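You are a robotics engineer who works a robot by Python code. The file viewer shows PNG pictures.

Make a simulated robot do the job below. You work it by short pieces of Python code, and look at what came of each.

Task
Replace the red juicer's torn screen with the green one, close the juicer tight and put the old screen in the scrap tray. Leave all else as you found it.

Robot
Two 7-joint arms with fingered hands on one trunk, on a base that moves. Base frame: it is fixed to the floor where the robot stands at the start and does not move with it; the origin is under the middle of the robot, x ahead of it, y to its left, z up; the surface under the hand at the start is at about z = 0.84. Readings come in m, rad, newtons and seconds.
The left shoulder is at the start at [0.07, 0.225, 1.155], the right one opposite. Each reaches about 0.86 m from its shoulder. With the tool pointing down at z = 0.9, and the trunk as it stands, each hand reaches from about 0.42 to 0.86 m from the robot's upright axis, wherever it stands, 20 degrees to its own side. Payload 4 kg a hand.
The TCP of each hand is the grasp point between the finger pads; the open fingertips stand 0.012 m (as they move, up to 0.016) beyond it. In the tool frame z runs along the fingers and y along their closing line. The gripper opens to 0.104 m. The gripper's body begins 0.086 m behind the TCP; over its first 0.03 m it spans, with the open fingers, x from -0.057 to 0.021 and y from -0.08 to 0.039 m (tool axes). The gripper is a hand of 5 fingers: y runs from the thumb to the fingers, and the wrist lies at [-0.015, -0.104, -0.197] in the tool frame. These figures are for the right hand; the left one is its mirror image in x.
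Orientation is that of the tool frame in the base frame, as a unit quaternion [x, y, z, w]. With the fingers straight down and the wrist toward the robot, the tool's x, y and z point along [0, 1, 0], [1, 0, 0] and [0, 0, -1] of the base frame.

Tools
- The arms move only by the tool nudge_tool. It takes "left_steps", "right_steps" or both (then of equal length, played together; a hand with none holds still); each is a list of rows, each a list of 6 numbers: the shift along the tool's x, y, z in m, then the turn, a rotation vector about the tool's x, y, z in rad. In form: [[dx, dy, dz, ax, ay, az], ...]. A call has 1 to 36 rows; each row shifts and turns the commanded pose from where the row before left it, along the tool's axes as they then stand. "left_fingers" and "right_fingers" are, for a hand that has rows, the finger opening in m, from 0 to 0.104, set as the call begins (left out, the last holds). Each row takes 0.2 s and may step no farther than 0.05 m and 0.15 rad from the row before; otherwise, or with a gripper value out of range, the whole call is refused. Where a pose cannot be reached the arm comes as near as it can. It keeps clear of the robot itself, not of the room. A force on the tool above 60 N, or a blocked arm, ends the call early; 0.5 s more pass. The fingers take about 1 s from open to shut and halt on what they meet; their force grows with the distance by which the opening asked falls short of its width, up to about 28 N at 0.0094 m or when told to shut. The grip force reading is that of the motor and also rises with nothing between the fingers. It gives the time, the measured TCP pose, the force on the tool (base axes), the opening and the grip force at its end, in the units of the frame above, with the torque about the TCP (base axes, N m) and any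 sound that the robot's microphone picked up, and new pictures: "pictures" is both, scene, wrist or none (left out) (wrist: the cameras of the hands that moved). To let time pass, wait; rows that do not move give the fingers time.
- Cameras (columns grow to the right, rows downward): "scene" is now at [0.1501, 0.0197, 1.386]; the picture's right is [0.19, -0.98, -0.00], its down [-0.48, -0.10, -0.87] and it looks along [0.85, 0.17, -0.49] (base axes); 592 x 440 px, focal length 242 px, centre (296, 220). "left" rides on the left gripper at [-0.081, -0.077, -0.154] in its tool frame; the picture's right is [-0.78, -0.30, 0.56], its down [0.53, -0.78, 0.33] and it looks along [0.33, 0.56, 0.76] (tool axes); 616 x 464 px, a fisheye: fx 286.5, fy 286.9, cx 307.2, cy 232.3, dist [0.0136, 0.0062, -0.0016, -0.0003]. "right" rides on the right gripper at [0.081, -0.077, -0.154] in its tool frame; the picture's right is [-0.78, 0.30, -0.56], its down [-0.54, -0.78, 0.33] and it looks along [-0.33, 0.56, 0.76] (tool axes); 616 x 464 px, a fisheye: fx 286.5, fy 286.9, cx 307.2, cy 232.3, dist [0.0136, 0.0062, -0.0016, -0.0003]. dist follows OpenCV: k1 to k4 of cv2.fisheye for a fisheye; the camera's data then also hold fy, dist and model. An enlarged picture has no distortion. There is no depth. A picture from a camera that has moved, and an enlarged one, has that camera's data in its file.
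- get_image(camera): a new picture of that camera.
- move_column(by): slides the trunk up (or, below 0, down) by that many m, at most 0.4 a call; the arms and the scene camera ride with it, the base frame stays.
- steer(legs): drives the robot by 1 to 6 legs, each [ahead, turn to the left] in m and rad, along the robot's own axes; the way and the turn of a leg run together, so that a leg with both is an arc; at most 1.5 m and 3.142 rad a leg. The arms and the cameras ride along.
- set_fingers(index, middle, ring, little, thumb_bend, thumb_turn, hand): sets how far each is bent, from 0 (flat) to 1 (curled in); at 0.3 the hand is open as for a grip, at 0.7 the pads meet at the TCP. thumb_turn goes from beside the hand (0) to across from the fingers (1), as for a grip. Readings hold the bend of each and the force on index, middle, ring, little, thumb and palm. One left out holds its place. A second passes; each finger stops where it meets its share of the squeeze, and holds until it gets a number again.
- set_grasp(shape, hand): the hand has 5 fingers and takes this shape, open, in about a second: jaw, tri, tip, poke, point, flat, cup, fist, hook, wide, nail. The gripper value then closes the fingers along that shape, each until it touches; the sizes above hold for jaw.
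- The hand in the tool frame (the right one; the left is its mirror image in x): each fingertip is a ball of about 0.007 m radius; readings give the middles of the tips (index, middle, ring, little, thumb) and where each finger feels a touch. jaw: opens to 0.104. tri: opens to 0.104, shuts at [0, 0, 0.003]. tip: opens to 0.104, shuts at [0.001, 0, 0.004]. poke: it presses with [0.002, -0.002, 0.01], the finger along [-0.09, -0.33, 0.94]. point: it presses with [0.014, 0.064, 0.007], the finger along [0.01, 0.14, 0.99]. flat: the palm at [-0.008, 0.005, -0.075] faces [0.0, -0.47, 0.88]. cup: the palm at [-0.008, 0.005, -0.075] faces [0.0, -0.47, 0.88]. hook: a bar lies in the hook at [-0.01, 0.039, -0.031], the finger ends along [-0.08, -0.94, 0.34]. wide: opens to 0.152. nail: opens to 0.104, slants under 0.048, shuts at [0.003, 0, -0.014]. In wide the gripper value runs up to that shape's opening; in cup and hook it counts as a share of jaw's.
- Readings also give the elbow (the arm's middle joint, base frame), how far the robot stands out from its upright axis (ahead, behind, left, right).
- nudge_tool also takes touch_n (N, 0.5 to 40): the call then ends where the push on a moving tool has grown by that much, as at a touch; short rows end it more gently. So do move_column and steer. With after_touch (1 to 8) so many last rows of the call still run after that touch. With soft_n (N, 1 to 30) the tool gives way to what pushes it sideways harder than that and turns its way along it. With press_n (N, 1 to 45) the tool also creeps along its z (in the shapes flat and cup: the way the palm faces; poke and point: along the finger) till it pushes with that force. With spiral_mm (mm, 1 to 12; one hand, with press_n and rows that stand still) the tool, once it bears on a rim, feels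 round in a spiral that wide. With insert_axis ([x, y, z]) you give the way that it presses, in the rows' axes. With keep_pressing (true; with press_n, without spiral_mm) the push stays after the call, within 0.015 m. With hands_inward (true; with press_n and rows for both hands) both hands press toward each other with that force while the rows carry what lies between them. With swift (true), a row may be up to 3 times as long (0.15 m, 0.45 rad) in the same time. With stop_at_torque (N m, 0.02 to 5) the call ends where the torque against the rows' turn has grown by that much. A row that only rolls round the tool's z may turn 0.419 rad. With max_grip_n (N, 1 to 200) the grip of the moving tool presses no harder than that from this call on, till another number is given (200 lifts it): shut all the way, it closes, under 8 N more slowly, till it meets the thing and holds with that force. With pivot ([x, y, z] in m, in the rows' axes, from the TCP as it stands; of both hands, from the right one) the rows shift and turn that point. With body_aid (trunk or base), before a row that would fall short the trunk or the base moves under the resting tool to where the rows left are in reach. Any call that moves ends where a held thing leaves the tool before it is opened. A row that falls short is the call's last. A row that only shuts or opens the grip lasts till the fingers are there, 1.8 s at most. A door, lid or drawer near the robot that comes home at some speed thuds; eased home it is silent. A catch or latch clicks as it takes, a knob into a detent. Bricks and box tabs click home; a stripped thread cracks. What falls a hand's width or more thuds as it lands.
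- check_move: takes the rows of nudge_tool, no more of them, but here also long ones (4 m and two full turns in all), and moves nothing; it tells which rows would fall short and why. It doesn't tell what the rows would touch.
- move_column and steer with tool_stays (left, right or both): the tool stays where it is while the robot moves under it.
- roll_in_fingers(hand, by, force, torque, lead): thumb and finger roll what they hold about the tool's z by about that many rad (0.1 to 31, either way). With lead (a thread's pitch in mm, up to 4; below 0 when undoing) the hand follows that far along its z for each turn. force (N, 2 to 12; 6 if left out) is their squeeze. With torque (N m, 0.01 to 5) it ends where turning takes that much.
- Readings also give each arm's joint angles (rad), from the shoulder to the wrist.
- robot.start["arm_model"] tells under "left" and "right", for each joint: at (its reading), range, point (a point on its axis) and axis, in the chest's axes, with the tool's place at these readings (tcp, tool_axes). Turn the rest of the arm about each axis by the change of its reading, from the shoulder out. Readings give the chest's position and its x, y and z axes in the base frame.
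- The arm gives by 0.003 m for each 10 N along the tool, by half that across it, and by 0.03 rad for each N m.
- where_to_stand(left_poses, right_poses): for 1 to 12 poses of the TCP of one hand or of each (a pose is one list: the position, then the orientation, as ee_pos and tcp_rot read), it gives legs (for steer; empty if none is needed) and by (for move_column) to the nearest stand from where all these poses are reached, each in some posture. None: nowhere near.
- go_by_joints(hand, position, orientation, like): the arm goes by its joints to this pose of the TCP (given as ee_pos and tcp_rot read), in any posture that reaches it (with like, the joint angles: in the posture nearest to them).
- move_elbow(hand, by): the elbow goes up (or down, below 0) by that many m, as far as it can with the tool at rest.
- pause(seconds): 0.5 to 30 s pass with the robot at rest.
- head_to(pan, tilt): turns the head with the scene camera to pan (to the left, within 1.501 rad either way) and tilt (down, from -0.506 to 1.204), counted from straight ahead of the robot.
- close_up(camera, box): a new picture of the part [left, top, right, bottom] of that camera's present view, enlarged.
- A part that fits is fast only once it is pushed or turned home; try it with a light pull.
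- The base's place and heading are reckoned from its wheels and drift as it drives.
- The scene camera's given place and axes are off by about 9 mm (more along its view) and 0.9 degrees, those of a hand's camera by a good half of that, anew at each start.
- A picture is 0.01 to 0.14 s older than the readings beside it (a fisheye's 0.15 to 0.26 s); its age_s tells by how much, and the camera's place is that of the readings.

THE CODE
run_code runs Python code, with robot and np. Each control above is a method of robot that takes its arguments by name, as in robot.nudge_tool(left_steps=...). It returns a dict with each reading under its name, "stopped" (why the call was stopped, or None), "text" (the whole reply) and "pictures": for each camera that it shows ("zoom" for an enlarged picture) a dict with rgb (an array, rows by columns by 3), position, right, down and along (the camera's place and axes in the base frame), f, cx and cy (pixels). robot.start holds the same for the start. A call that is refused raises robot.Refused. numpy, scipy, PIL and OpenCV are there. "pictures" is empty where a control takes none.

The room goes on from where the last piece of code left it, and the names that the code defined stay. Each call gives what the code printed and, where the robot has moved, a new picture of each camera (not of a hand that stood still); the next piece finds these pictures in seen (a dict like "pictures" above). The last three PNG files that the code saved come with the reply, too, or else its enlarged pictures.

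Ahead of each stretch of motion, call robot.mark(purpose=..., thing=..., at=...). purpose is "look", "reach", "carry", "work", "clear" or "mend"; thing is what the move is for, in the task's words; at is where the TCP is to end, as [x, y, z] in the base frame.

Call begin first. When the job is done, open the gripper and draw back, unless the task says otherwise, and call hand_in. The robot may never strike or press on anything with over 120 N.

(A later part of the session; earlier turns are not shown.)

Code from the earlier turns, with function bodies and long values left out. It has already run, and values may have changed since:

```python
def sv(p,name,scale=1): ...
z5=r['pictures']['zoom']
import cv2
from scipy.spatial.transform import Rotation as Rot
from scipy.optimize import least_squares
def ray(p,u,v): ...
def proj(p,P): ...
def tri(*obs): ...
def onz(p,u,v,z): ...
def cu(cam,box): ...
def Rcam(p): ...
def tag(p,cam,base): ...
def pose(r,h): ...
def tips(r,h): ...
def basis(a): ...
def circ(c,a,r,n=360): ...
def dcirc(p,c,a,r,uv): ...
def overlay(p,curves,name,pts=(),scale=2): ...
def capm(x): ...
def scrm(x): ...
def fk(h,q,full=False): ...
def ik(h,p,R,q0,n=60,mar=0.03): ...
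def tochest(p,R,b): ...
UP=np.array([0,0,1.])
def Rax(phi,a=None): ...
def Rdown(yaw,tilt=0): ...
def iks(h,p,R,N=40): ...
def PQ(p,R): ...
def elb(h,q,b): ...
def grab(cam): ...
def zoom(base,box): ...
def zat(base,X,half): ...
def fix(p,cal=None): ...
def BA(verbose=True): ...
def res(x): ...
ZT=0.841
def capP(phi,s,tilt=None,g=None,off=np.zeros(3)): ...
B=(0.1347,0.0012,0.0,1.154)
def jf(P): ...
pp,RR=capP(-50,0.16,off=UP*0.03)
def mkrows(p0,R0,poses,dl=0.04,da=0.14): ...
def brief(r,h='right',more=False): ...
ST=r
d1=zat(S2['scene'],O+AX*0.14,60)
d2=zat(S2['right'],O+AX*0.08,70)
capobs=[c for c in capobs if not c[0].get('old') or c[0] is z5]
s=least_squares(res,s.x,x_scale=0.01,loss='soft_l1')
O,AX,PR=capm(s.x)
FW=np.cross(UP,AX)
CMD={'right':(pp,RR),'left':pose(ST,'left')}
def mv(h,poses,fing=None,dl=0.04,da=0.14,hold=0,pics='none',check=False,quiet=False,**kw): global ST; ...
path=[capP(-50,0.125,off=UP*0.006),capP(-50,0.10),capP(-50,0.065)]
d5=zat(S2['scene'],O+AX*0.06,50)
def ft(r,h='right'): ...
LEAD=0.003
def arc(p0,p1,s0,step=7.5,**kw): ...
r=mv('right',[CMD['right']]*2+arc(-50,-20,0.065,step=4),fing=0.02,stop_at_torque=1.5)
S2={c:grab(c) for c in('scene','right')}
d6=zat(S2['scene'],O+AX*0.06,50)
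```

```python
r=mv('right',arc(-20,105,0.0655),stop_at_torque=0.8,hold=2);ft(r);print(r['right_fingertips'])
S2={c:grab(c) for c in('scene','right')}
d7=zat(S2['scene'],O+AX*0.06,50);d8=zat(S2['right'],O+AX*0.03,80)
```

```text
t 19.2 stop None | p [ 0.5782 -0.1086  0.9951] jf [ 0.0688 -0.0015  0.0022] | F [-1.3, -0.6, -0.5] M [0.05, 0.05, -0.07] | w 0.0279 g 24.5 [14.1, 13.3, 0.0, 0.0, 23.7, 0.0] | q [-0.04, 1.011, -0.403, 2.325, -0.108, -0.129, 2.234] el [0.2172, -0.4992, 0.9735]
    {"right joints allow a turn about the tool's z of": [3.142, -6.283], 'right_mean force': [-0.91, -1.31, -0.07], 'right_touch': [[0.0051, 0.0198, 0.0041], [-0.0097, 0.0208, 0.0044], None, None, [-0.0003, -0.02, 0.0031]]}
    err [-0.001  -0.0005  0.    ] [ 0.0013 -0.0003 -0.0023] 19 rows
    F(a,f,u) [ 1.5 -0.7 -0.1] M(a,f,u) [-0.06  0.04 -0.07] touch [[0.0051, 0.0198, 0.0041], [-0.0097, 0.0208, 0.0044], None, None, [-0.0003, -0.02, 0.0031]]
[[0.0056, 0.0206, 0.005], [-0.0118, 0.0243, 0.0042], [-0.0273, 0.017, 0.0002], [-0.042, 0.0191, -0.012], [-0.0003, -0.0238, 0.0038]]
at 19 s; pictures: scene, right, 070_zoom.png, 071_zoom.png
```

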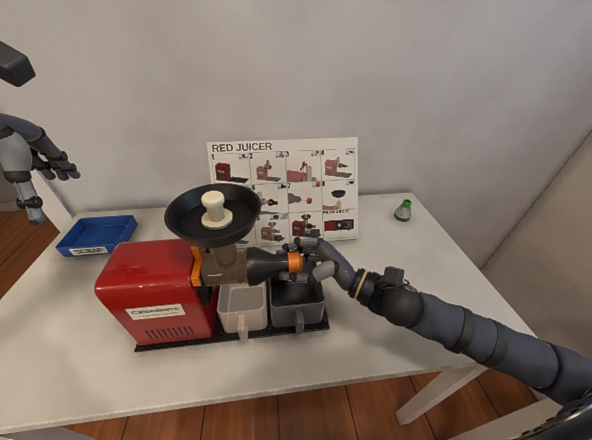

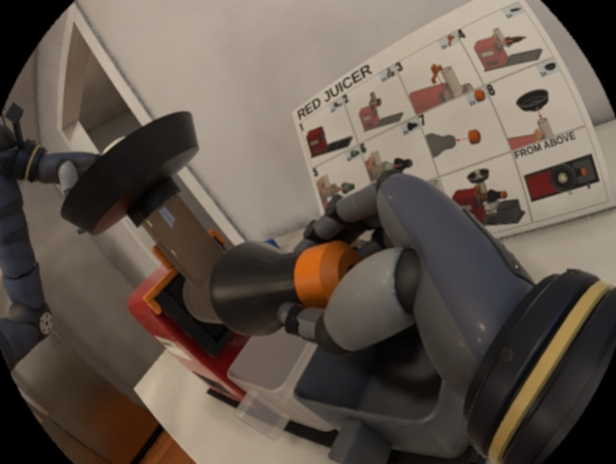

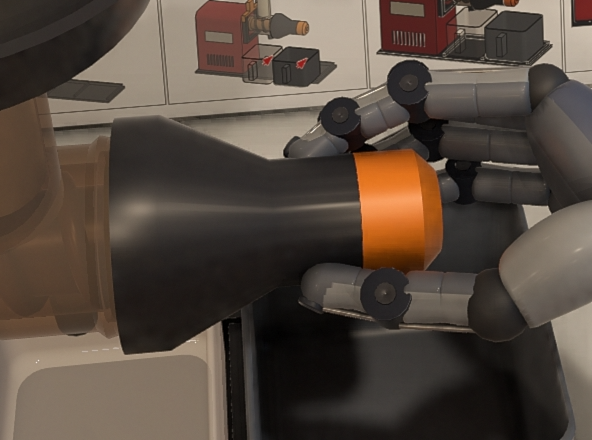

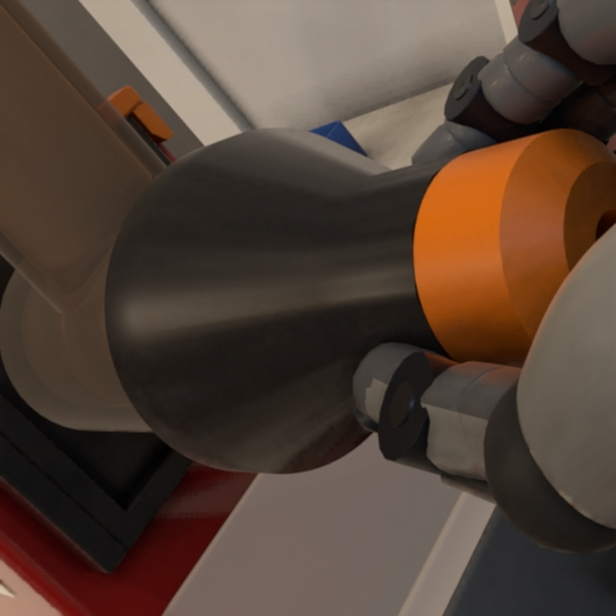

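```python
r=mv('right',[capP(105,0.069)],hold=3);ft(r);print(r['right_fingertips'])
S2={c:grab(c) for c in('scene',)}
d9=zat(S2['scene'],O+AX*0.06,50)
```

```text
t 20.1 stop None | p [ 0.5784 -0.1089  0.9953] jf [ 0.0691 -0.0013  0.0024] | F [-1.0, 2.4, -0.1] M [0.03, 0.04, -0.04] | w 0.0282 g 24.4 [12.6, 12.6, 0.0, 0.0, 22.3, 0.0] | q [-0.042, 1.014, -0.4, 2.323, -0.105, -0.122, 2.234] el [0.2188, -0.501, 0.9731]
    {"right joints allow a turn about the tool's z of": [3.142, -6.283], 'right_mean force': [-1.68, 1.22, -0.17], 'right_touch': [[0.0052, 0.02, 0.0038], [-0.0098, 0.02, 0.0044], None, None, [0.0, -0.019, 0.0037]]}
    err [-0.0004  0.0016  0.0002] [0.003  0.0019 0.0017] 4 rows
    F(a,f,u) [-0.9 -1.9 -0.2] M(a,f,u) [-0.04  0.02 -0.04] touch [[0.0052, 0.02, 0.0038], [-0.0098, 0.02, 0.0044], None, None, [0.0, -0.019, 0.0037]]
[[0.005, 0.0203, 0.0042], [-0.0118, 0.0243, 0.0042], [-0.0273, 0.017, 0.0002], [-0.042, 0.0191, -0.012], [-0.0003, -0.0238, 0.0038]]
at 20 s; pictures: scene, 075_zoom.png
```

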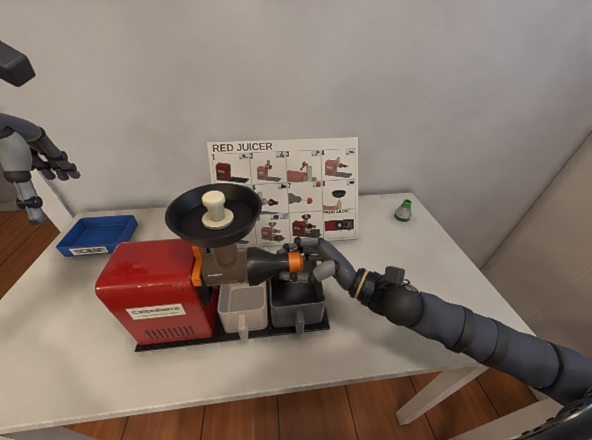

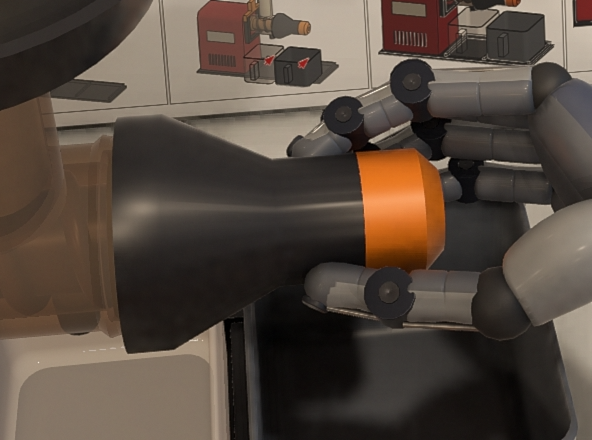

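```python
def gray(p): return cv2.GaussianBlur(cv2.cvtColor(p['rgb'].astype(np.uint8),cv2.COLOR_RGB2GRAY).astype(np.float32),(0,0),1)
def shift(pa,pb,box,m=14):
    A,Bm=gray(pa),gray(pb);l,t,r_,b_=box;T=A[t:b_,l:r_];l2,t2=max(0,l-m),max(0,t-m);W=Bm[t2:b_+m,l2:r_+m]
    c=cv2.matchTemplate(W,T,cv2.TM_CCOEFF_NORMED);y,x=np.unravel_index(c.argmax(),c.shape)
    def sub(a,b,c_): return 0.5*(a-c_)/(a-2*b+c_)
    dx=sub(*c[y,x-1:x+2]) if 0<x<c.shape[1]-1 else 0;dy=sub(*c[y-1:y+2,x]) if 0<y<c.shape[0]-1 else 0
    return np.round([x+dx+l2-l,y+dy+t2-t,c.max()],2)
boxes=dict(sheet=(190,15,330,100),funnel=(60,15,165,105),drum=(20,125,100,160),drum2=(50,310,105,350),cup=(15,350,225,425),capw=(120,110,230,160),capb=(122,320,200,362))
for n,p in dict(d6=d6,d7=d7,d9=d9).items():
    print(n,p['position'],p['cx'],p['cy'],{k:shift(d5,p,b).tolist() for k,b in boxes.items()})
print(d5['position'],d5['cx'],d5['cy'],d5['f'])
```

```text
d6 [ 0.2769 -0.0275  1.3665] 402.6 -46.4 {'sheet': [0.09, -4.23, 0.99], 'funnel': [0.6, -3.31, 0.99], 'drum': [-2.92, -3.33, 0.97], 'drum2': [-1.9, 0.47, 1.0], 'cup': [-0.8, 1.01, 0.96], 'capw': [-3.38, -3.19, 0.99], 'capb': [-0.11, 1.18, 0.99]}
d7 [ 0.2754 -0.0275  1.3642] 402.6 -40.5 {'sheet': [-1.03, -1.95, 0.99], 'funnel': [-7.94, -2.26, 0.98], 'drum': [-4.26, -1.3, 0.94], 'drum2': [-3.41, -1.88, 1.0], 'cup': [-1.28, -1.75, 0.93], 'capw': [7.78, -2.26, 0.98], 'capb': [0.85, -2.02, 0.99]}
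d9 [ 0.2754 -0.0265  1.3642] 402.6 -40.5 {'sheet': [0.71, -2.06, 0.99], 'funnel': [-4.35, -2.85, 0.98], 'drum': [-0.63, -1.76, 0.93], 'drum2': [-0.75, -2.65, 1.0], 'cup': [0.64, -2.46, 0.91], 'capw': [10.57, -2.69, 0.98], 'capb': [3.94, -2.89, 0.99]}
[ 0.2756 -0.0271  1.3666] 401.6 -41.1 1421.1
at 20 s; pictures: none, as the robot has not moved
```

```python
def back(p0,p1,s0,s1,step=7.9):
    n=int(np.ceil(abs(p1-p0)/step));return [capP(p0+(p1-p0)*t,s0+(s1-s0)*min(1,2*t)) for t in np.linspace(0,1,n+1)[1:]]
def stroke(p0,p1,s0,ds,step=7.9):
    n=int(np.ceil(abs(p1-p0)/step));return [capP(p0+(p1-p0)*t,s0+ds*t) for t in np.linspace(0,1,n+1)[1:]]
def look(name='d'):
    S=grab('scene');p=zat(S,O+AX*0.06,50)
    a=shift(d5,p,boxes['drum2'],30);b=shift(d5,p,boxes['capb'],45);print('drum',a,'cap',b,'out mm',round((b[0]-a[0])*0.34,2));return p
robot.mark(purpose='work',thing="red juicer's end cap: unscrew",at=[float(x) for x in capP(112,0.07)[0]])
r=mv('right',[CMD['right']]+back(105,-58,0.069,0.066),fing=0.06,stop_at_torque=0.4);ft(r)
if not r['stopped']:
    r=mv('right',[CMD['right']]*2+stroke(-58,112,0.066,0.005),fing=0.02,stop_at_torque=0.8,hold=2);ft(r)
e1=look()
```

```text
t 26.2 stop None | p [ 0.5814 -0.1077  0.9904] jf [ 0.0673  0.0014 -0.0025] | F [-0.7, -0.2, -0.7] M [0.01, 0.0, -0.03] | w 0.0603 g 0.2 [0.1, 0.0, 0.0, 0.1, 0.1, 0.0] | q [0.932, 0.948, -1.065, 1.653, 2.581, -1.415, 2.621] el [0.3786, -0.4822, 1.0381]
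    {"right joints allow a turn about the tool's z of": [0.524, -6.283]}
    err [ 0.0003  0.0002 -0.0005] [ 0.0004  0.0043 -0.0012] 22 rows
    F(a,f,u) [ 0.3 -0.7 -0.7] M(a,f,u) [-0.    0.01 -0.03] touch None
t 32.1 stop None | p [ 0.5781 -0.1101  0.9965] jf [ 0.0703 -0.0014  0.0036] | F [0.9, 4.0, 0.6] M [0.09, 0.05, -0.03] | w 0.028 g 23.6 [12.7, 9.0, 0.0, 0.2, 20.7, 0.0] | q [-0.106, 0.935, -0.342, 2.288, -0.318, -0.026, 2.281] el [0.2043, -0.4878, 0.9575]
    {"right joints allow a turn about the tool's z of": [3.316, -6.283], 'right_mean force': [0.57, 4.11, -0.16], 'right_touch': [[0.0046, 0.0191, 0.0041], [-0.0106, 0.0208, 0.0035], None, None, [-0.0018, -0.0203, 0.0029]]}
    err [-0.0001  0.0024  0.0015] [-0.0035 -0.0026  0.0029] 26 rows
    F(a,f,u) [-4.1 -0.2 -0.2] M(a,f,u) [-0.07  0.08 -0.03] touch [[0.0046, 0.0191, 0.0041], [-0.0106, 0.0208, 0.0035], None, None, [-0.0018, -0.0203, 0.0029]]
drum [-5.52 -0.12  1.  ] cap [ 3.98 -0.8   0.99] out mm 3.23
at 32 s; pictures: scene, right, 080_zoom.png
```

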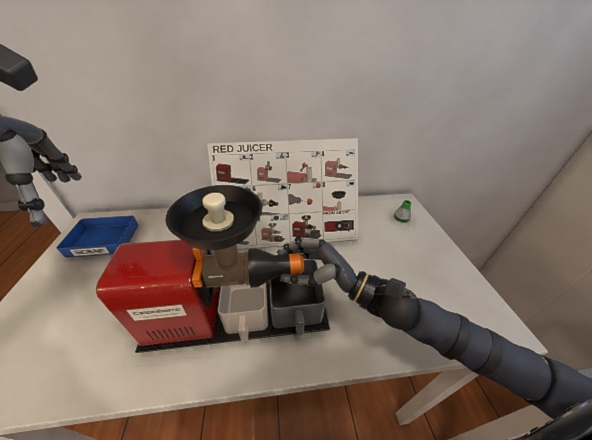

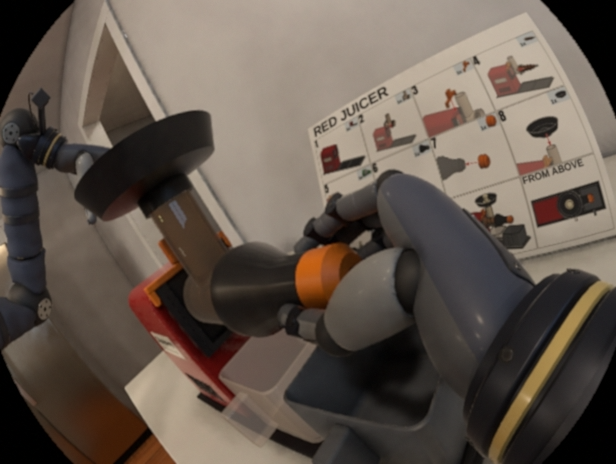

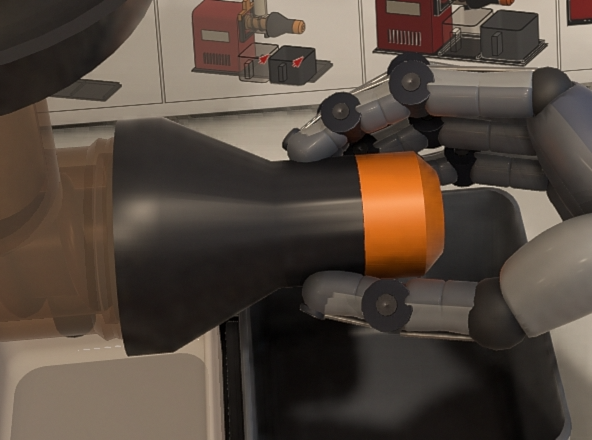

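```python
def undo(s0):
    r=mv('right',[CMD['right']]+back(112,-58,s0+0.003,s0),fing=0.06,stop_at_torque=0.4);ft(r)
    if not r['stopped']:
        r=mv('right',[CMD['right']]*2+stroke(-58,112,s0,0.005),fing=0.02,stop_at_torque=0.8,hold=2);ft(r)
    return r
r=undo(0.0677);e2=look()
```

```text
t 39.0 stop None | p [ 0.581  -0.1094  0.992 ] jf [ 0.0691  0.0014 -0.0009] | F [0.0, 0.8, 0.0] M [0.02, -0.02, 0.0] | w 0.0606 g 0.0 [0.1, 0.0, 0.0, 0.0, 0.1, 0.1] | q [0.976, 0.965, -1.134, 1.648, 2.616, -1.401, 2.583] el [0.3806, -0.4878, 1.0496]
    {"right joints allow a turn about the tool's z of": [0.524, -1.92]}
    err [0.0002 0.0002 0.0011] [-0.001   0.0037 -0.0005] 23 rows
    F(a,f,u) [-0.8 -0.1  0. ] M(a,f,u) [0.02 0.02 0.  ] touch None
t 44.9 stop None | p [ 0.5767 -0.1103  0.9944] jf [ 0.0708 -0.0027  0.0015] | F [1.8, 5.4, -0.7] M [0.02, 0.04, -0.08] | w 0.0288 g 27.0 [15.4, 8.9, 0.0, 0.0, 22.6, 0.1] | q [-0.119, 0.935, -0.333, 2.286, -0.461, -0.019, 2.419] el [0.2039, -0.4848, 0.9557]
    {"right joints allow a turn about the tool's z of": [3.316, -6.283], 'right_mean force': [1.43, 4.56, -0.47], 'right_touch': [[0.0053, 0.0206, 0.0041], [-0.0089, 0.02, 0.004], None, None, [0.0008, -0.019, 0.0027]]}
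    err [-0.0011  0.0038 -0.0006] [-0.0044 -0.0059  0.    ] 26 rows
    F(a,f,u) [-4.7  0.6 -0.5] M(a,f,u) [-0.04  0.01 -0.08] touch [[0.0053, 0.0206, 0.0041], [-0.0089, 0.02, 0.004], None, None, [0.0008, -0.019, 0.0027]]
drum [-4.53 -0.31  1.  ] cap [ 8.9  -1.23  0.99] out mm 4.57
at 45 s; pictures: scene, 085_zoom.png
```

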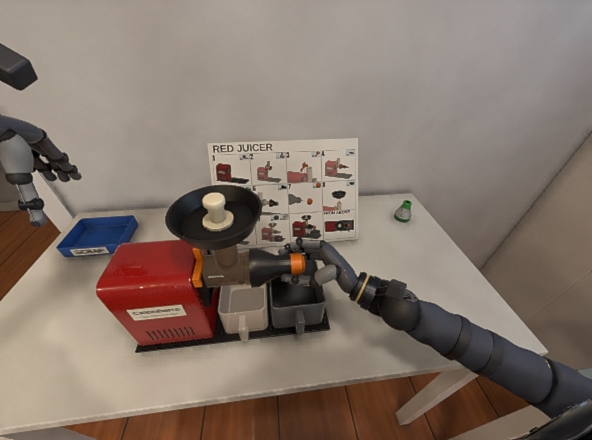

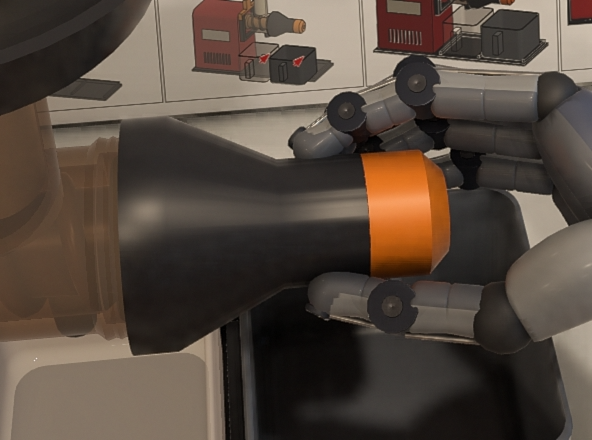

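```python
r=undo(0.0692);e3=look()
```

```text
t 51.2 stop None | p [ 0.5802 -0.1099  0.9904] jf [ 0.0697  0.0007 -0.0025] | F [0.3, -0.7, 0.3] M [0.02, -0.01, 0.01] | w 0.0604 g 0.1 [0.0, 0.0, 0.0, 0.1, 0.1, 0.1] | q [1.047, 0.984, -1.237, 1.653, 2.662, -1.381, 2.541] el [0.38, -0.4899, 1.0619]
    {"right joints allow a turn about the tool's z of": [0.524, -6.283]}
    err [-0.0003  0.0012 -0.0005] [0.0017 0.0032 0.0044] 23 rows
    F(a,f,u) [0.6 0.4 0.3] M(a,f,u) [0.01 0.02 0.01] touch None
t 57.0 stop None | p [ 0.5769 -0.1115  0.9946] jf [ 0.0719 -0.0023  0.0017] | F [3.8, 3.4, 1.2] M [0.07, 0.05, -0.17] | w 0.028 g 24.3 [13.9, 10.8, 0.0, 0.0, 20.8, 0.0] | q [-0.119, 0.937, -0.332, 2.286, -0.501, -0.016, 2.461] el [0.2017, -0.4862, 0.9564]
    {"right joints allow a turn about the tool's z of": [3.316, -6.283], 'right_mean force': [4.8, 2.88, 1.7], 'right_touch': [[0.0037, 0.0193, 0.005], [-0.0101, 0.0188, 0.0042], None, None, [0.0009, -0.0199, 0.0031]]}
    err [-0.0007  0.0041 -0.0004] [-0.0038 -0.007   0.0012] 26 rows
    F(a,f,u) [-3.7  4.2  1.7] M(a,f,u) [-0.06  0.06 -0.17] touch [[0.0037, 0.0193, 0.005], [-0.0101, 0.0188, 0.0042], None, None, [0.0009, -0.0199, 0.0031]]
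drum [-5.94  1.72  1.  ] cap [11.89  0.94  0.99] out mm 6.06
at 57 s; pictures: scene, 090_zoom.png
```

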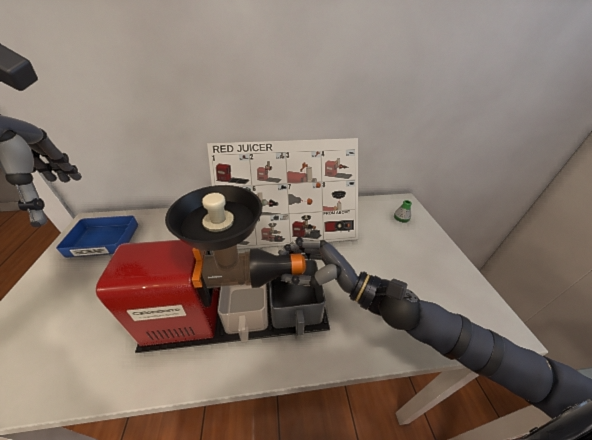

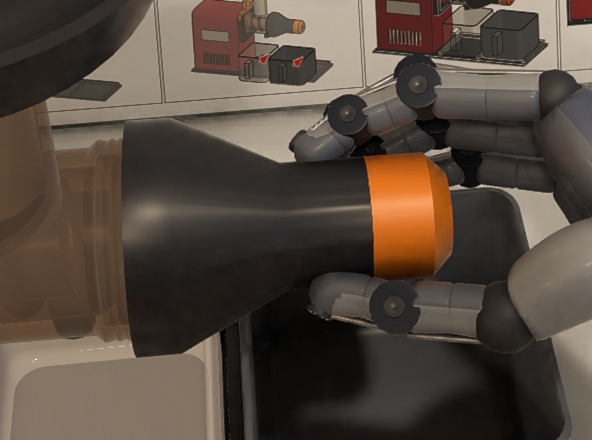

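```python
r=undo(0.0707);e4=look()
```

```text
t 63.9 stop None | p [ 0.5811 -0.1101  0.9879] jf [ 0.0698  0.0016 -0.005 ] | F [0.2, 0.3, 0.1] M [-0.01, -0.02, -0.02] | w 0.0601 g 0.0 [0.0, 0.0, 0.0, 0.0, 0.1, 0.0] | q [1.025, 0.979, -1.215, 1.648, 2.649, -1.386, 2.546] el [0.3849, -0.4889, 1.0594]
    {"right joints allow a turn about the tool's z of": [0.524, -6.283]}
    err [ 0.0008  0.0025 -0.003 ] [0.0004 0.0034 0.0019] 23 rows
    F(a,f,u) [-0.3  0.1  0.1] M(a,f,u) [ 0.02 -0.01 -0.02] touch None
t 69.8 stop None | p [ 0.5775 -0.117   0.993 ] jf [ 0.0772 -0.0007  0.0001] | F [0.5, -0.5, 0.2] M [0.07, 0.01, 0.0] | w 0.0296 g 28.1 [14.4, 9.6, 0.0, 0.0, 22.7, 0.0] | q [-0.136, 0.935, -0.312, 2.278, -0.447, 0.0, 2.409] el [0.1949, -0.4872, 0.9587]
    {"right joints allow a turn about the tool's z of": [3.316, -6.283], 'right_mean force': [0.16, -0.41, -0.63], 'right_touch': [[0.0059, 0.0201, 0.0037], [-0.0092, 0.0217, 0.0046], None, None, [-0.0009, -0.0195, 0.0036]]}
    err [ 0.0002  0.0001 -0.002 ] [-0.0035 -0.0026  0.0029] 26 rows
    F(a,f,u) [ 0.4  0.2 -0.6] M(a,f,u) [-0.02  0.07  0.  ] touch [[0.0059, 0.0201, 0.0037], [-0.0092, 0.0217, 0.0046], None, None, [-0.0009, -0.0195, 0.0036]]
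drum [-0.97  2.4   1.  ] cap [-41.22  -9.53   0.75] out mm -13.68
at 70 s; pictures: scene, right, 095_zoom.png
```

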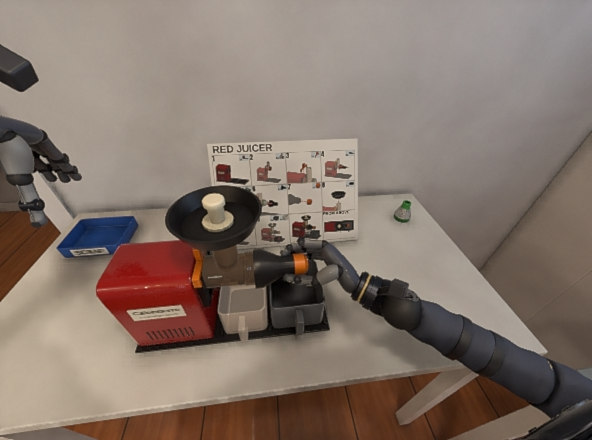

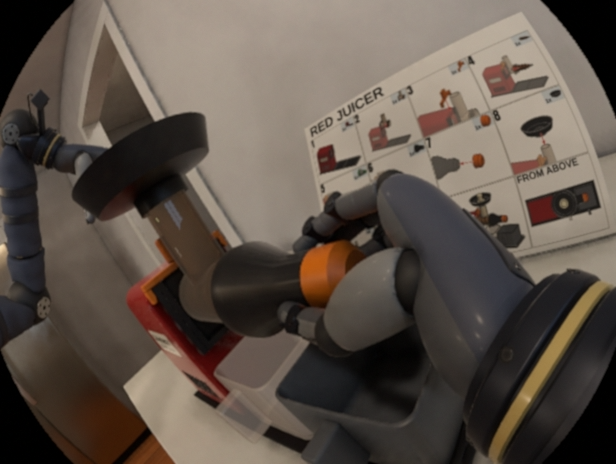

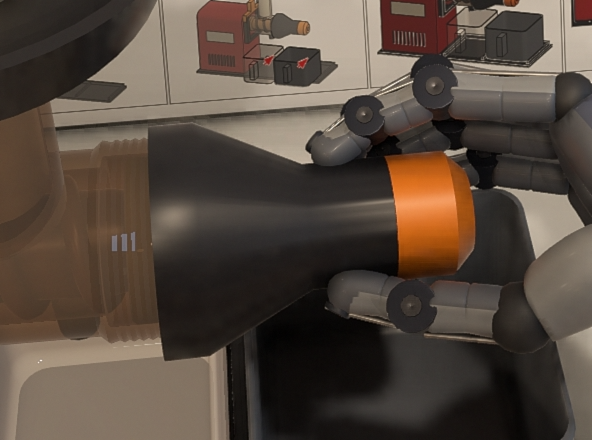

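```python
robot.mark(purpose='carry',thing="red juicer's end cap",at=[0.54,-0.39,0.908])
r=mv('right',[capP(112,0.09),capP(108,0.12),capP(100,0.16,off=UP*0.003)],dl=0.015,hold=0);ft(r)
S3={c:grab(c) for c in('scene','right')}
f1=zat(S3['scene'],O+AX*0.03,45);f2=zat(S3['scene'],O+AX*0.15,45);f3=zat(S3['right'],O+AX*0.12,100)
```

```text
t 71.7 stop None | p [ 0.5596 -0.1999  0.9977] jf [ 0.162  -0.0031  0.0048] | F [-0.1, 0.4, -1.3] M [0.0, -0.01, -0.04] | w 0.0296 g 28.2 [14.0, 9.7, 0.0, 0.1, 22.7, 0.1] | q [-0.565, 1.145, 0.161, 2.278, -0.229, 0.155, 2.557] el [0.1534, -0.5256, 1.0355]
    {"right joints allow a turn about the tool's z of": [0.349, -6.283], 'right_touch': [[0.0063, 0.0184, 0.0036], [-0.0084, 0.0212, 0.0045], None, None, [-0.0009, -0.0189, 0.0032]]}
    err [-0.0027  0.0001 -0.0004] [-0.0013 -0.001  -0.0002] 7 rows
    F(a,f,u) [-0.4 -0.2 -1.3] M(a,f,u) [ 0.01  0.   -0.04] touch [[0.0063, 0.0184, 0.0036], [-0.0084, 0.0212, 0.0045], None, None, [-0.0009, -0.0189, 0.0032]]
at 72 s; pictures: scene, right, 100_zoom.png, 101_zoom.png, 102_zoom.png
```

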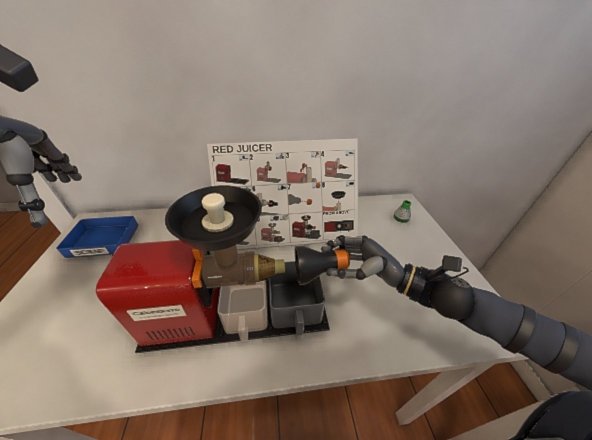

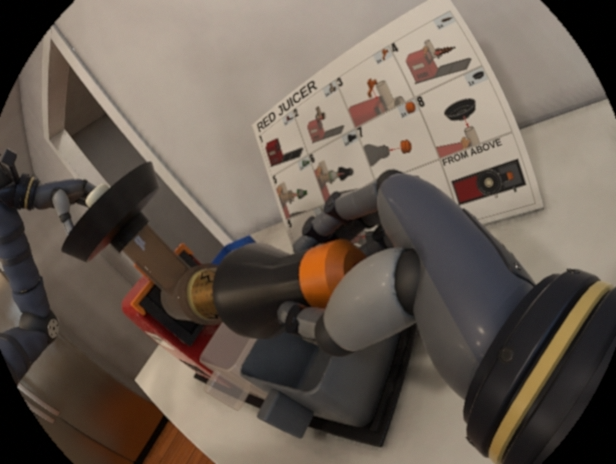

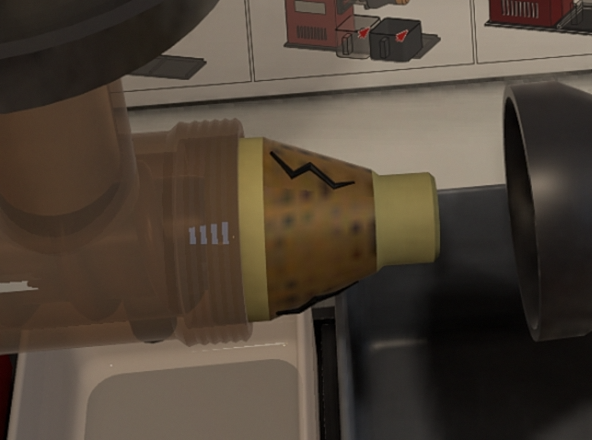

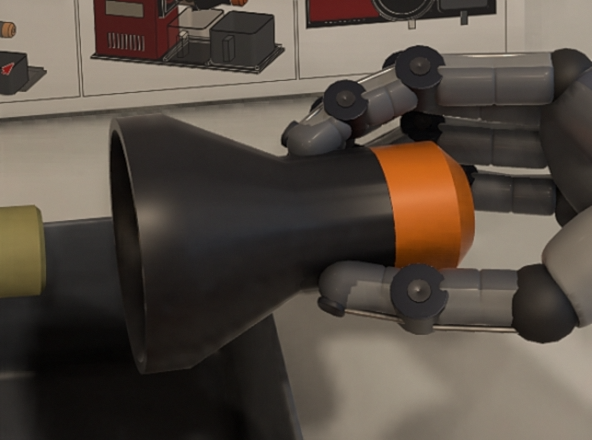

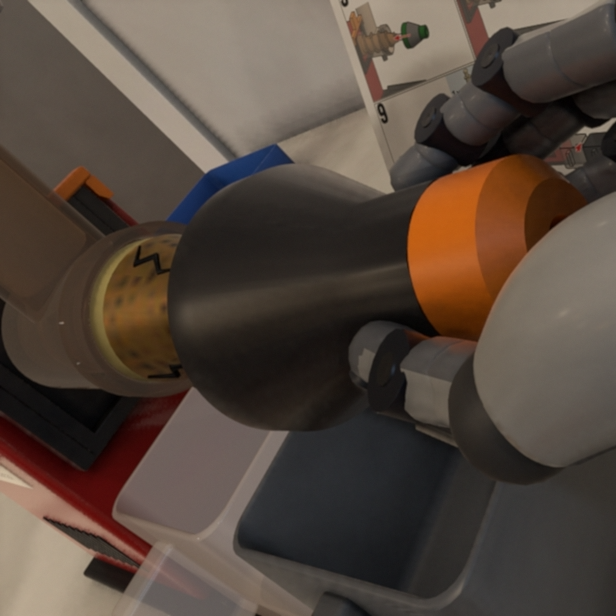

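```python
def fitpose(obs,prof,c0,a0,prior=None):
    e1,e2=basis(a0)
    def m(x):
        a=a0+e1*x[3]+e2*x[4];return c0+x[:3],a/np.linalg.norm(a)
    def res(x):
        c,a=m(x);out=[]
        for p,k,pts in obs:
            q=fix(p)
            for uv in pts: out.append(dcirc(q,c+a*prof[k][0],a,prof[k][1],np.array(uv,float))/q['f']*np.linalg.norm(c-q['position'])*1000)
        out+=list(x[:3]/0.02)+list(x[3:]/0.3)
        return out
    s=least_squares(res,np.zeros(5),x_scale=[.01,.01,.01,.1,.1],loss='soft_l1',f_scale=0.5);print('res mm',np.round(s.fun[:-5],1));return m(s.x)
def curves(c,a,prof): return [circ(c+a*s_,a,r_) for s_,r_ in prof.values()]
c,a=fitpose([(f2,'A',[(116,119),(146,373),(110,170),(141,260),(122,320)]),(f2,'B',[(168,115),(188,367)]),(f2,'D',[(374,148),(396,262),(392,200)]),(f2,'E',[(433,141),(458,264)]),(f2,'F',[(460,163),(474,225)]),
(f3,'A',[(168,300),(200,207),(192,385)]),(f3,'D',[(408,250),(430,184),(430,322)]),(f3,'E',[(477,235),(495,172),(490,290)]),(f3,'F',[(524,225),(540,185)])],PR,O+AX*0.095,AX)
p,R=pose(ST,'right');capT=(R.T@(c-p),R.T@a);print('cap in tool',capT,'tilt vs axis deg',np.degrees([a@FW,a[2]]),jf(c))
overlay(f2,curves(c,a,PR),'o1.png');overlay(f3,curves(c,a,PR),'o2.png')
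def sr(p,top,bot):
    q=fix(p)
    s=least_squares(lambda x:[dcirc(q,O+AX*x[0],AX,x[1],np.array(uv,float)) for uv in (top,bot)],[0.02,0.02],x_scale=0.01);return s.x
def onaxis(p,u,v):
    o,d=ray(fix(p),u,v);n=np.cross(d,AX);n/=np.linalg.norm(n);A=np.stack([AX,-d,n],1);x=np.linalg.solve(A,o-O);return np.round([x[0],x[2]],4)
for n,pts in dict(mouth=[(241,120),(252,343)],thr0=[(177,123),(186,345)],ring=[(262,138),(270,321)],neck0=[(374,171),(378,268)],neck1=[(435,175),(439,259)]).items(): print(n,[onaxis(f1,*uv) for uv in pts])
```

```text
res mm [0.2 1.5 0.6 0.2 0.3 0.6 0.1 1.1 0.2 0.1 0.8 0.9 0.8 0.9 0.2 0.3 1.3 0.  0.1 0.3 0.1 1.  0.1 0.4 0.4]
cap in tool (array([ 0.0061, -0.0003,  0.0657]), array([-0.1798,  0.0191, -0.9835])) tilt vs axis deg [ 1.1311 -0.0997] [[ 0.0962 -0.0024 -0.0005]]
mouth [array([ 0.0143, -0.0322]), array([0.0138, 0.0335])]
thr0 [array([-0.0048, -0.0329]), array([-0.0053,  0.0323])]
ring [array([ 0.0202, -0.0263]), array([0.0194, 0.0277])]
neck0 [array([ 0.0532, -0.0136]), array([0.0523, 0.0153])]
neck1 [array([ 0.0715, -0.0108]), array([0.0708, 0.0143])]
at 72 s; pictures: o1.png, o2.png
```

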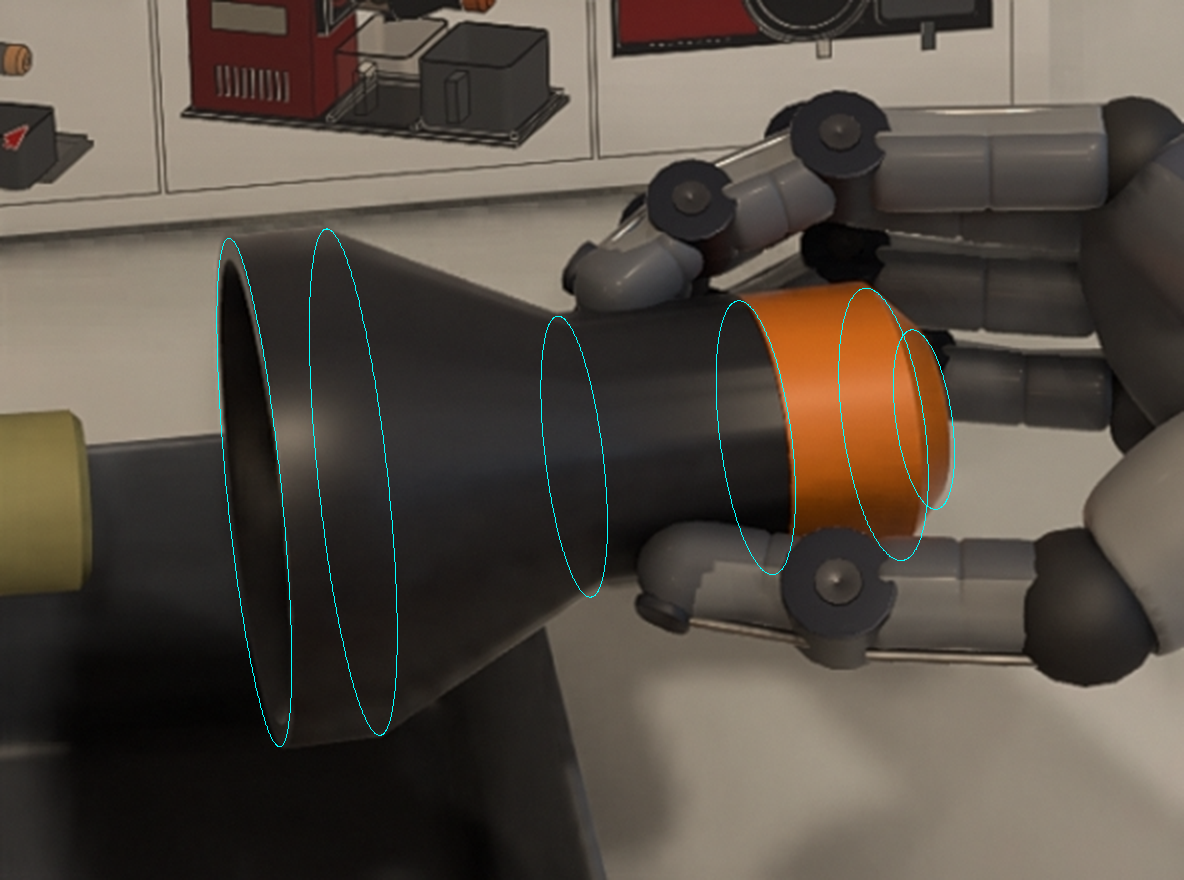

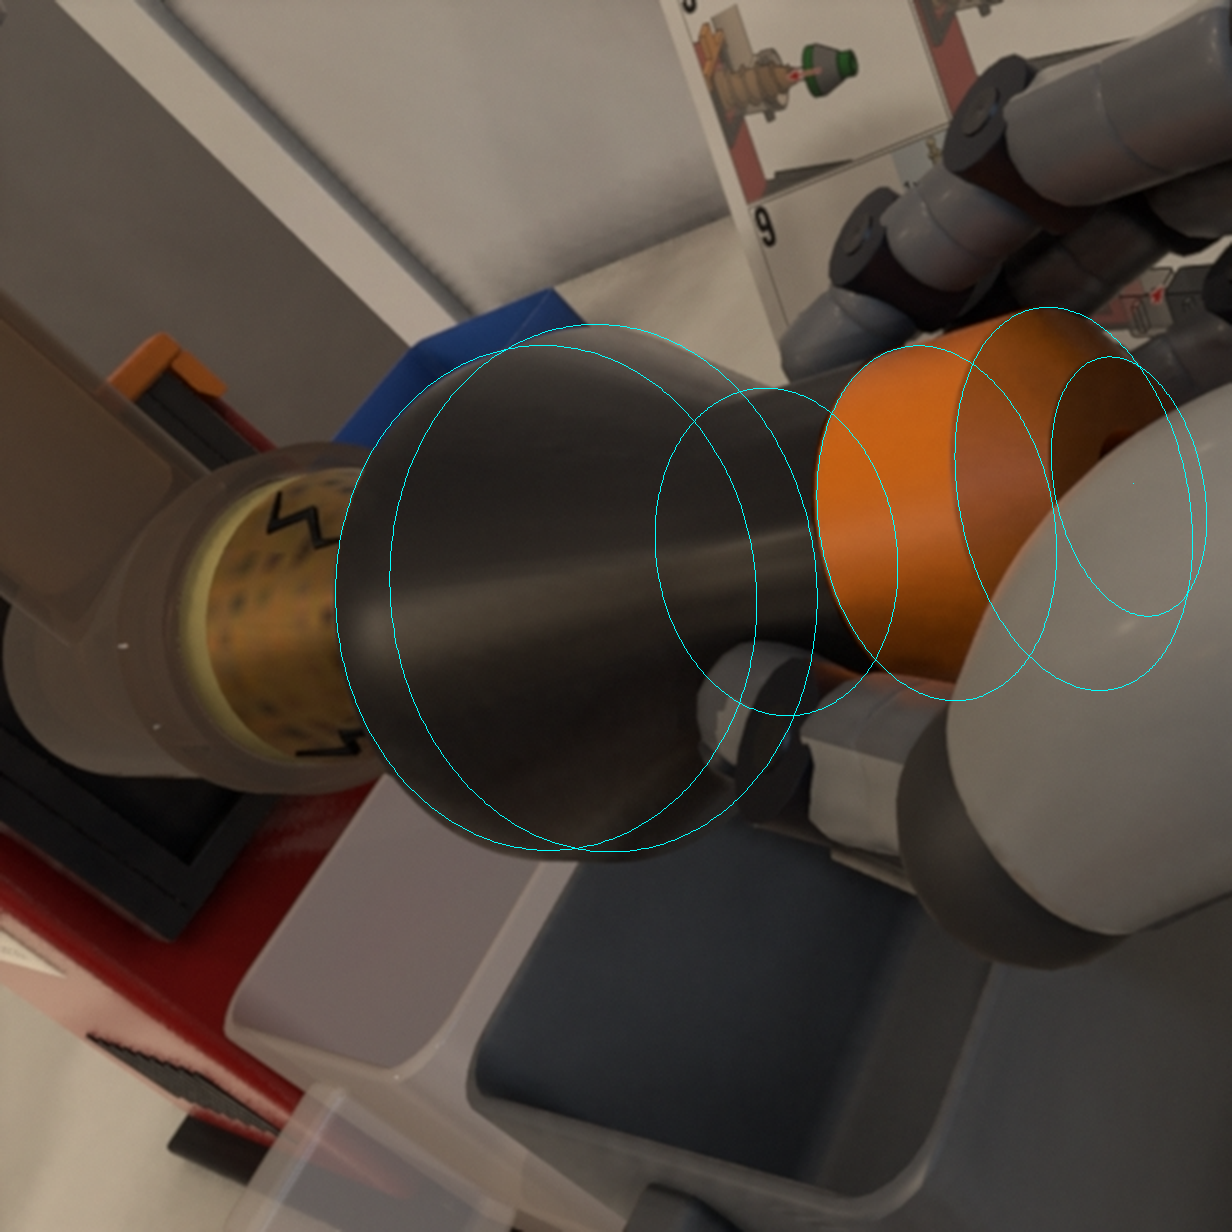

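```python
from scipy.interpolate import CubicSpline, PchipInterpolator
from scipy.spatial.transform import RotationSpline
def smooth(h,way,v=0.03,w=0.12,start=None):
    P=[start or CMD[h]]+list(way);t=[0]
    for (pa,Ra),(pb,Rb) in zip(P[:-1],P[1:]):
        t.append(t[-1]+max(np.linalg.norm(pb-pa)/v,np.linalg.norm(Rot.from_matrix(Ra.T@Rb).as_rotvec())/w,0.3))
    ps=PchipInterpolator(t,np.array([p for p,_ in P]));R0=P[0][1]
    rs=PchipInterpolator(t,np.array([Rot.from_matrix(R@R0.T).as_rotvec() for _,R in P]))
    n=int(np.ceil(t[-1]));return [(ps(x),Rot.from_rotvec(rs(x)).as_matrix()@R0) for x in np.linspace(0,t[-1],n+1)[1:]]
def align(a,b):
    v=np.cross(a,b);s_=np.linalg.norm(v);return np.eye(3) if s_<1e-9 else Rot.from_rotvec(v/s_*np.arctan2(s_,a@b)).as_matrix()
def turnf(R,deg): return Rot.from_rotvec(FW*np.radians(deg)).as_matrix()@R
R90=capP(90,0)[1]
Rd=turnf(R90,-90);Rd=align(Rd@capT[1],UP)@Rd;print(Rd)
CAPXY=O+AX*0.37;CAPXY[2]=ZT
pd=CAPXY-Rd@capT[0];print(pd)
way=[(O+AX*0.25+UP*0.012,turnf(capP(95,0)[1],-35)),(O+AX*0.345-UP*0.025,turnf(R90,-78)),(pd+UP*0.012,Rd)]
path=smooth('right',way,v=0.025,w=0.11)
for p_,R_ in path:
    rim=circ(p_+R_@capT[0],R_@capT[1],0.039,24);j=jf(rim);print(np.round(jf(p_)[0],3),'rim min s, z',round(j[:,0].min(),3),round(j[:,2].min(),3))
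mv('right',path,da=0.149,dl=0.049,check=True)
```

```text
[[ 0.1837  0.9829 -0.0145]
 [ 0.9664 -0.1833 -0.1802]
 [-0.1798  0.0191 -0.9835]]
[ 0.5246 -0.3991  0.9067]
[ 0.178 -0.     0.008] rim min s, z 0.109 -0.043
[ 0.193 -0.     0.01 ] rim min s, z 0.122 -0.047
[ 0.209 -0.     0.011] rim min s, z 0.136 -0.051
[ 0.224 -0.     0.012] rim min s, z 0.15 -0.056
[ 0.239 -0.     0.012] rim min s, z 0.165 -0.06
[0.253 0.    0.012] rim min s, z 0.181 -0.063
[0.268 0.    0.011] rim min s, z 0.197 -0.067
[0.283 0.    0.008] rim min s, z 0.214 -0.071
[0.297 0.    0.004] rim min s, z 0.232 -0.076
[ 0.311  0.    -0.002] rim min s, z 0.25 -0.081
[ 0.324  0.    -0.009] rim min s, z 0.268 -0.087
[ 0.336  0.    -0.017] rim min s, z 0.285 -0.093
[ 0.347 -0.    -0.027] rim min s, z 0.301 -0.1
[ 0.356 -0.    -0.047] rim min s, z 0.317 -0.117
[ 0.364 -0.001 -0.074] rim min s, z 0.331 -0.14
15 right hand would fall short: row 3, 4, 5, 6, 7, 8, 9, 10, 11, 12, 13, 14, 15 (row 3: joint 1, 7 at its end (1 is at the shoulder); short by 0.012 m and 0.087 rad; another posture of the arm reaches the last pose; with body_aid the robot looks for a place from which the rows are in reach)
right fingertips at the last pose, as now bent (base frame): [[0.548, -0.395, 0.912], [0.546, -0.412, 0.915], [0.536, -0.428, 0.921], [0.536, -0.44, 0.937], [0.501, -0.393, 0.914]]
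at 72 s; pictures: scene
```

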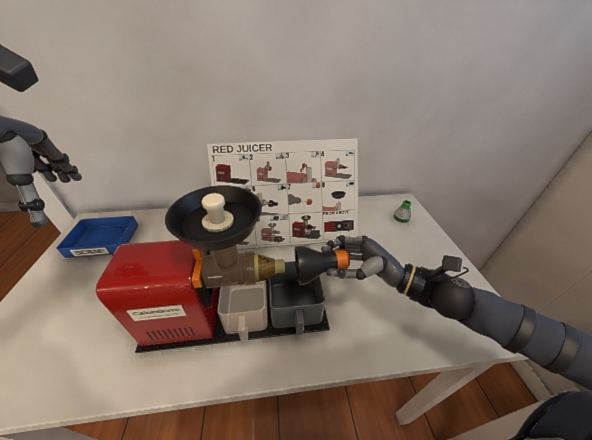

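```python
def simq(h,path,q0):
    q=np.array(q0,float)
    for p_,R_ in path:
        q,e=ik(h,*tochest(p_,R_,B),q)
    return q,e
def capdown(phi,s,f):
    Rd=turnf(capP(phi,0)[1],-90);Rd=align(Rd@capT[1],UP)@Rd
    C=O+AX*s+FW*f;C[2]=ZT;return C,C-Rd@capT[0],Rd
for phi,f in[(60,0.03),(70,0.05),(50,0.05),(90,0.05)]:
    C,pd,Rd=capdown(phi,0.36,f)
    way=[(O+AX*0.19+UP*0.02+FW*f*.3,turnf(capP(min(phi,65),0)[1],-8)),(O+AX*0.27+UP*0.02+FW*f*.8,turnf(capP(min(phi,70),0)[1],-45)),(O+AX*0.34-UP*0.025+FW*f,turnf(capP(phi,0)[1],-80)),(pd+UP*0.012,Rd)]
    path=smooth('right',way,v=0.025,w=0.11);print(phi,f,C,simq('right',path,ST['right_joint angles']))
    print([(round(jf(rim)[:,0].min(),3),round(rim[:,2].min(),3)) for rim in [circ(p_+R_@capT[0],R_@capT[1],0.039,24) for p_,R_ in path[:12:2]]])
    mv('right',path,da=0.149,dl=0.049,check=True)
```

```text
60 0.03 [ 0.5558 -0.4006  0.841 ] (array([-0.5381,  2.5353, -0.0264,  2.2914,  1.0183, -0.9048,  2.1573]), np.float64(4.328147815416471e-06))
[(np.float64(0.096), np.float64(0.955)), (np.float64(0.101), np.float64(0.958)), (np.float64(0.111), np.float64(0.96)), (np.float64(0.124), np.float64(0.96)), (np.float64(0.146), np.float64(0.95)), (np.float64(0.177), np.float64(0.939))]
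21 right hand would fall short: row 4, 5, 6, 7, 8, 9, 10, 11, 12, 13, 14, 15, 16 (row 4: joint 1, 7 at its end (1 is at the shoulder); short by 0.006 m and 0.122 rad; another posture of the arm reaches the last pose; with body_aid the robot looks for a place from which the rows are in reach)
right fingertips at the last pose, as now bent (base frame): [[0.579, -0.404, 0.912], [0.57, -0.418, 0.915], [0.553, -0.426, 0.921], [0.546, -0.437, 0.937], [0.54, -0.379, 0.915]]
70 0.05 [ 0.5755 -0.4043  0.841 ] (array([-0.5426,  2.5356, -0.4618,  2.2599, -0.1246, -0.5662,  2.972 ]), np.float64(0.09765338700130304))
[(np.float64(0.097), np.float64(0.956)), (np.float64(0.103), np.float64(0.959)), (np.float64(0.115), np.float64(0.96)), (np.float64(0.129), np.float64(0.958)), (np.float64(0.152), np.float64(0.947)), (np.float64(0.183), np.float64(0.938))]
21 right hand would fall short: row 4, 5, 6, 7, 8, 9, 10, 11, 12, 13, 14, 15, 16, 17, 18 (row 4: joint 1, 7 at its end (1 is at the shoulder); short by 0.006 m and 0.122 rad; another posture of the arm reaches the last pose; with body_aid the robot looks for a place from which the rows are in reach)
right fingertips at the last pose, as now bent (base frame): [[0.599, -0.404, 0.912], [0.593, -0.419, 0.915], [0.578, -0.43, 0.921], [0.573, -0.442, 0.937], [0.556, -0.386, 0.914]]
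50 0.05 [ 0.5755 -0.4043  0.841 ] (array([-0.6171,  2.5356,  0.0765,  2.1719,  1.2065, -0.9938,  2.1464]), np.float64(5.89487087767974e-05))
[(np.float64(0.095), np.float64(0.955)), (np.float64(0.099), np.float64(0.958)), (np.float64(0.105), np.float64(0.96)), (np.float64(0.114), np.float64(0.961)), (np.float64(0.126), np.float64(0.96)), (np.float64(0.148), np.float64(0.949))]
24 right hand would fall short: row 5, 6, 7, 8, 9, 10, 11, 12, 13, 14, 15, 16, 17, 18 (row 5: joint 1, 7 at its end (1 is at the shoulder); short by 0.003 m and 0.122 rad; another posture of the arm reaches the last pose; with body_aid the robot looks for a place from which the rows are in reach)
right fingertips at the last pose, as now bent (base frame): [[0.598, -0.412, 0.912], [0.586, -0.424, 0.915], [0.568, -0.429, 0.921], [0.56, -0.439, 0.937], [0.563, -0.38, 0.914]]
90 0.05 [ 0.5755 -0.4043  0.841 ] (array([-0.4476,  2.5356, -0.4874,  2.1795, -0.4944, -0.332 ,  2.972 ]), np.float64(0.06616414348294969))
[(np.float64(0.097), np.float64(0.956)), (np.float64(0.103), np.float64(0.959)), (np.float64(0.114), np.float64(0.96)), (np.float64(0.129), np.float64(0.958)), (np.float64(0.152), np.float64(0.947)), (np.float64(0.182), np.float64(0.938))]
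22 right hand would fall short: row 4, 5, 6, 7, 8, 9, 10, 11, 12, 13, 14, 15 (row 4: joint 1, 7 at its end (1 is at the shoulder); short by 0.006 m and 0.122 rad; another posture of the arm reaches the last pose; with body_aid the robot looks for a place from which the rows are in reach)
right fingertips at the last pose, as now bent (base frame): [[0.598, -0.395, 0.912], [0.597, -0.412, 0.915], [0.587, -0.427, 0.921], [0.586, -0.44, 0.937], [0.552, -0.393, 0.915]]
at 72 s; pictures: scene
```

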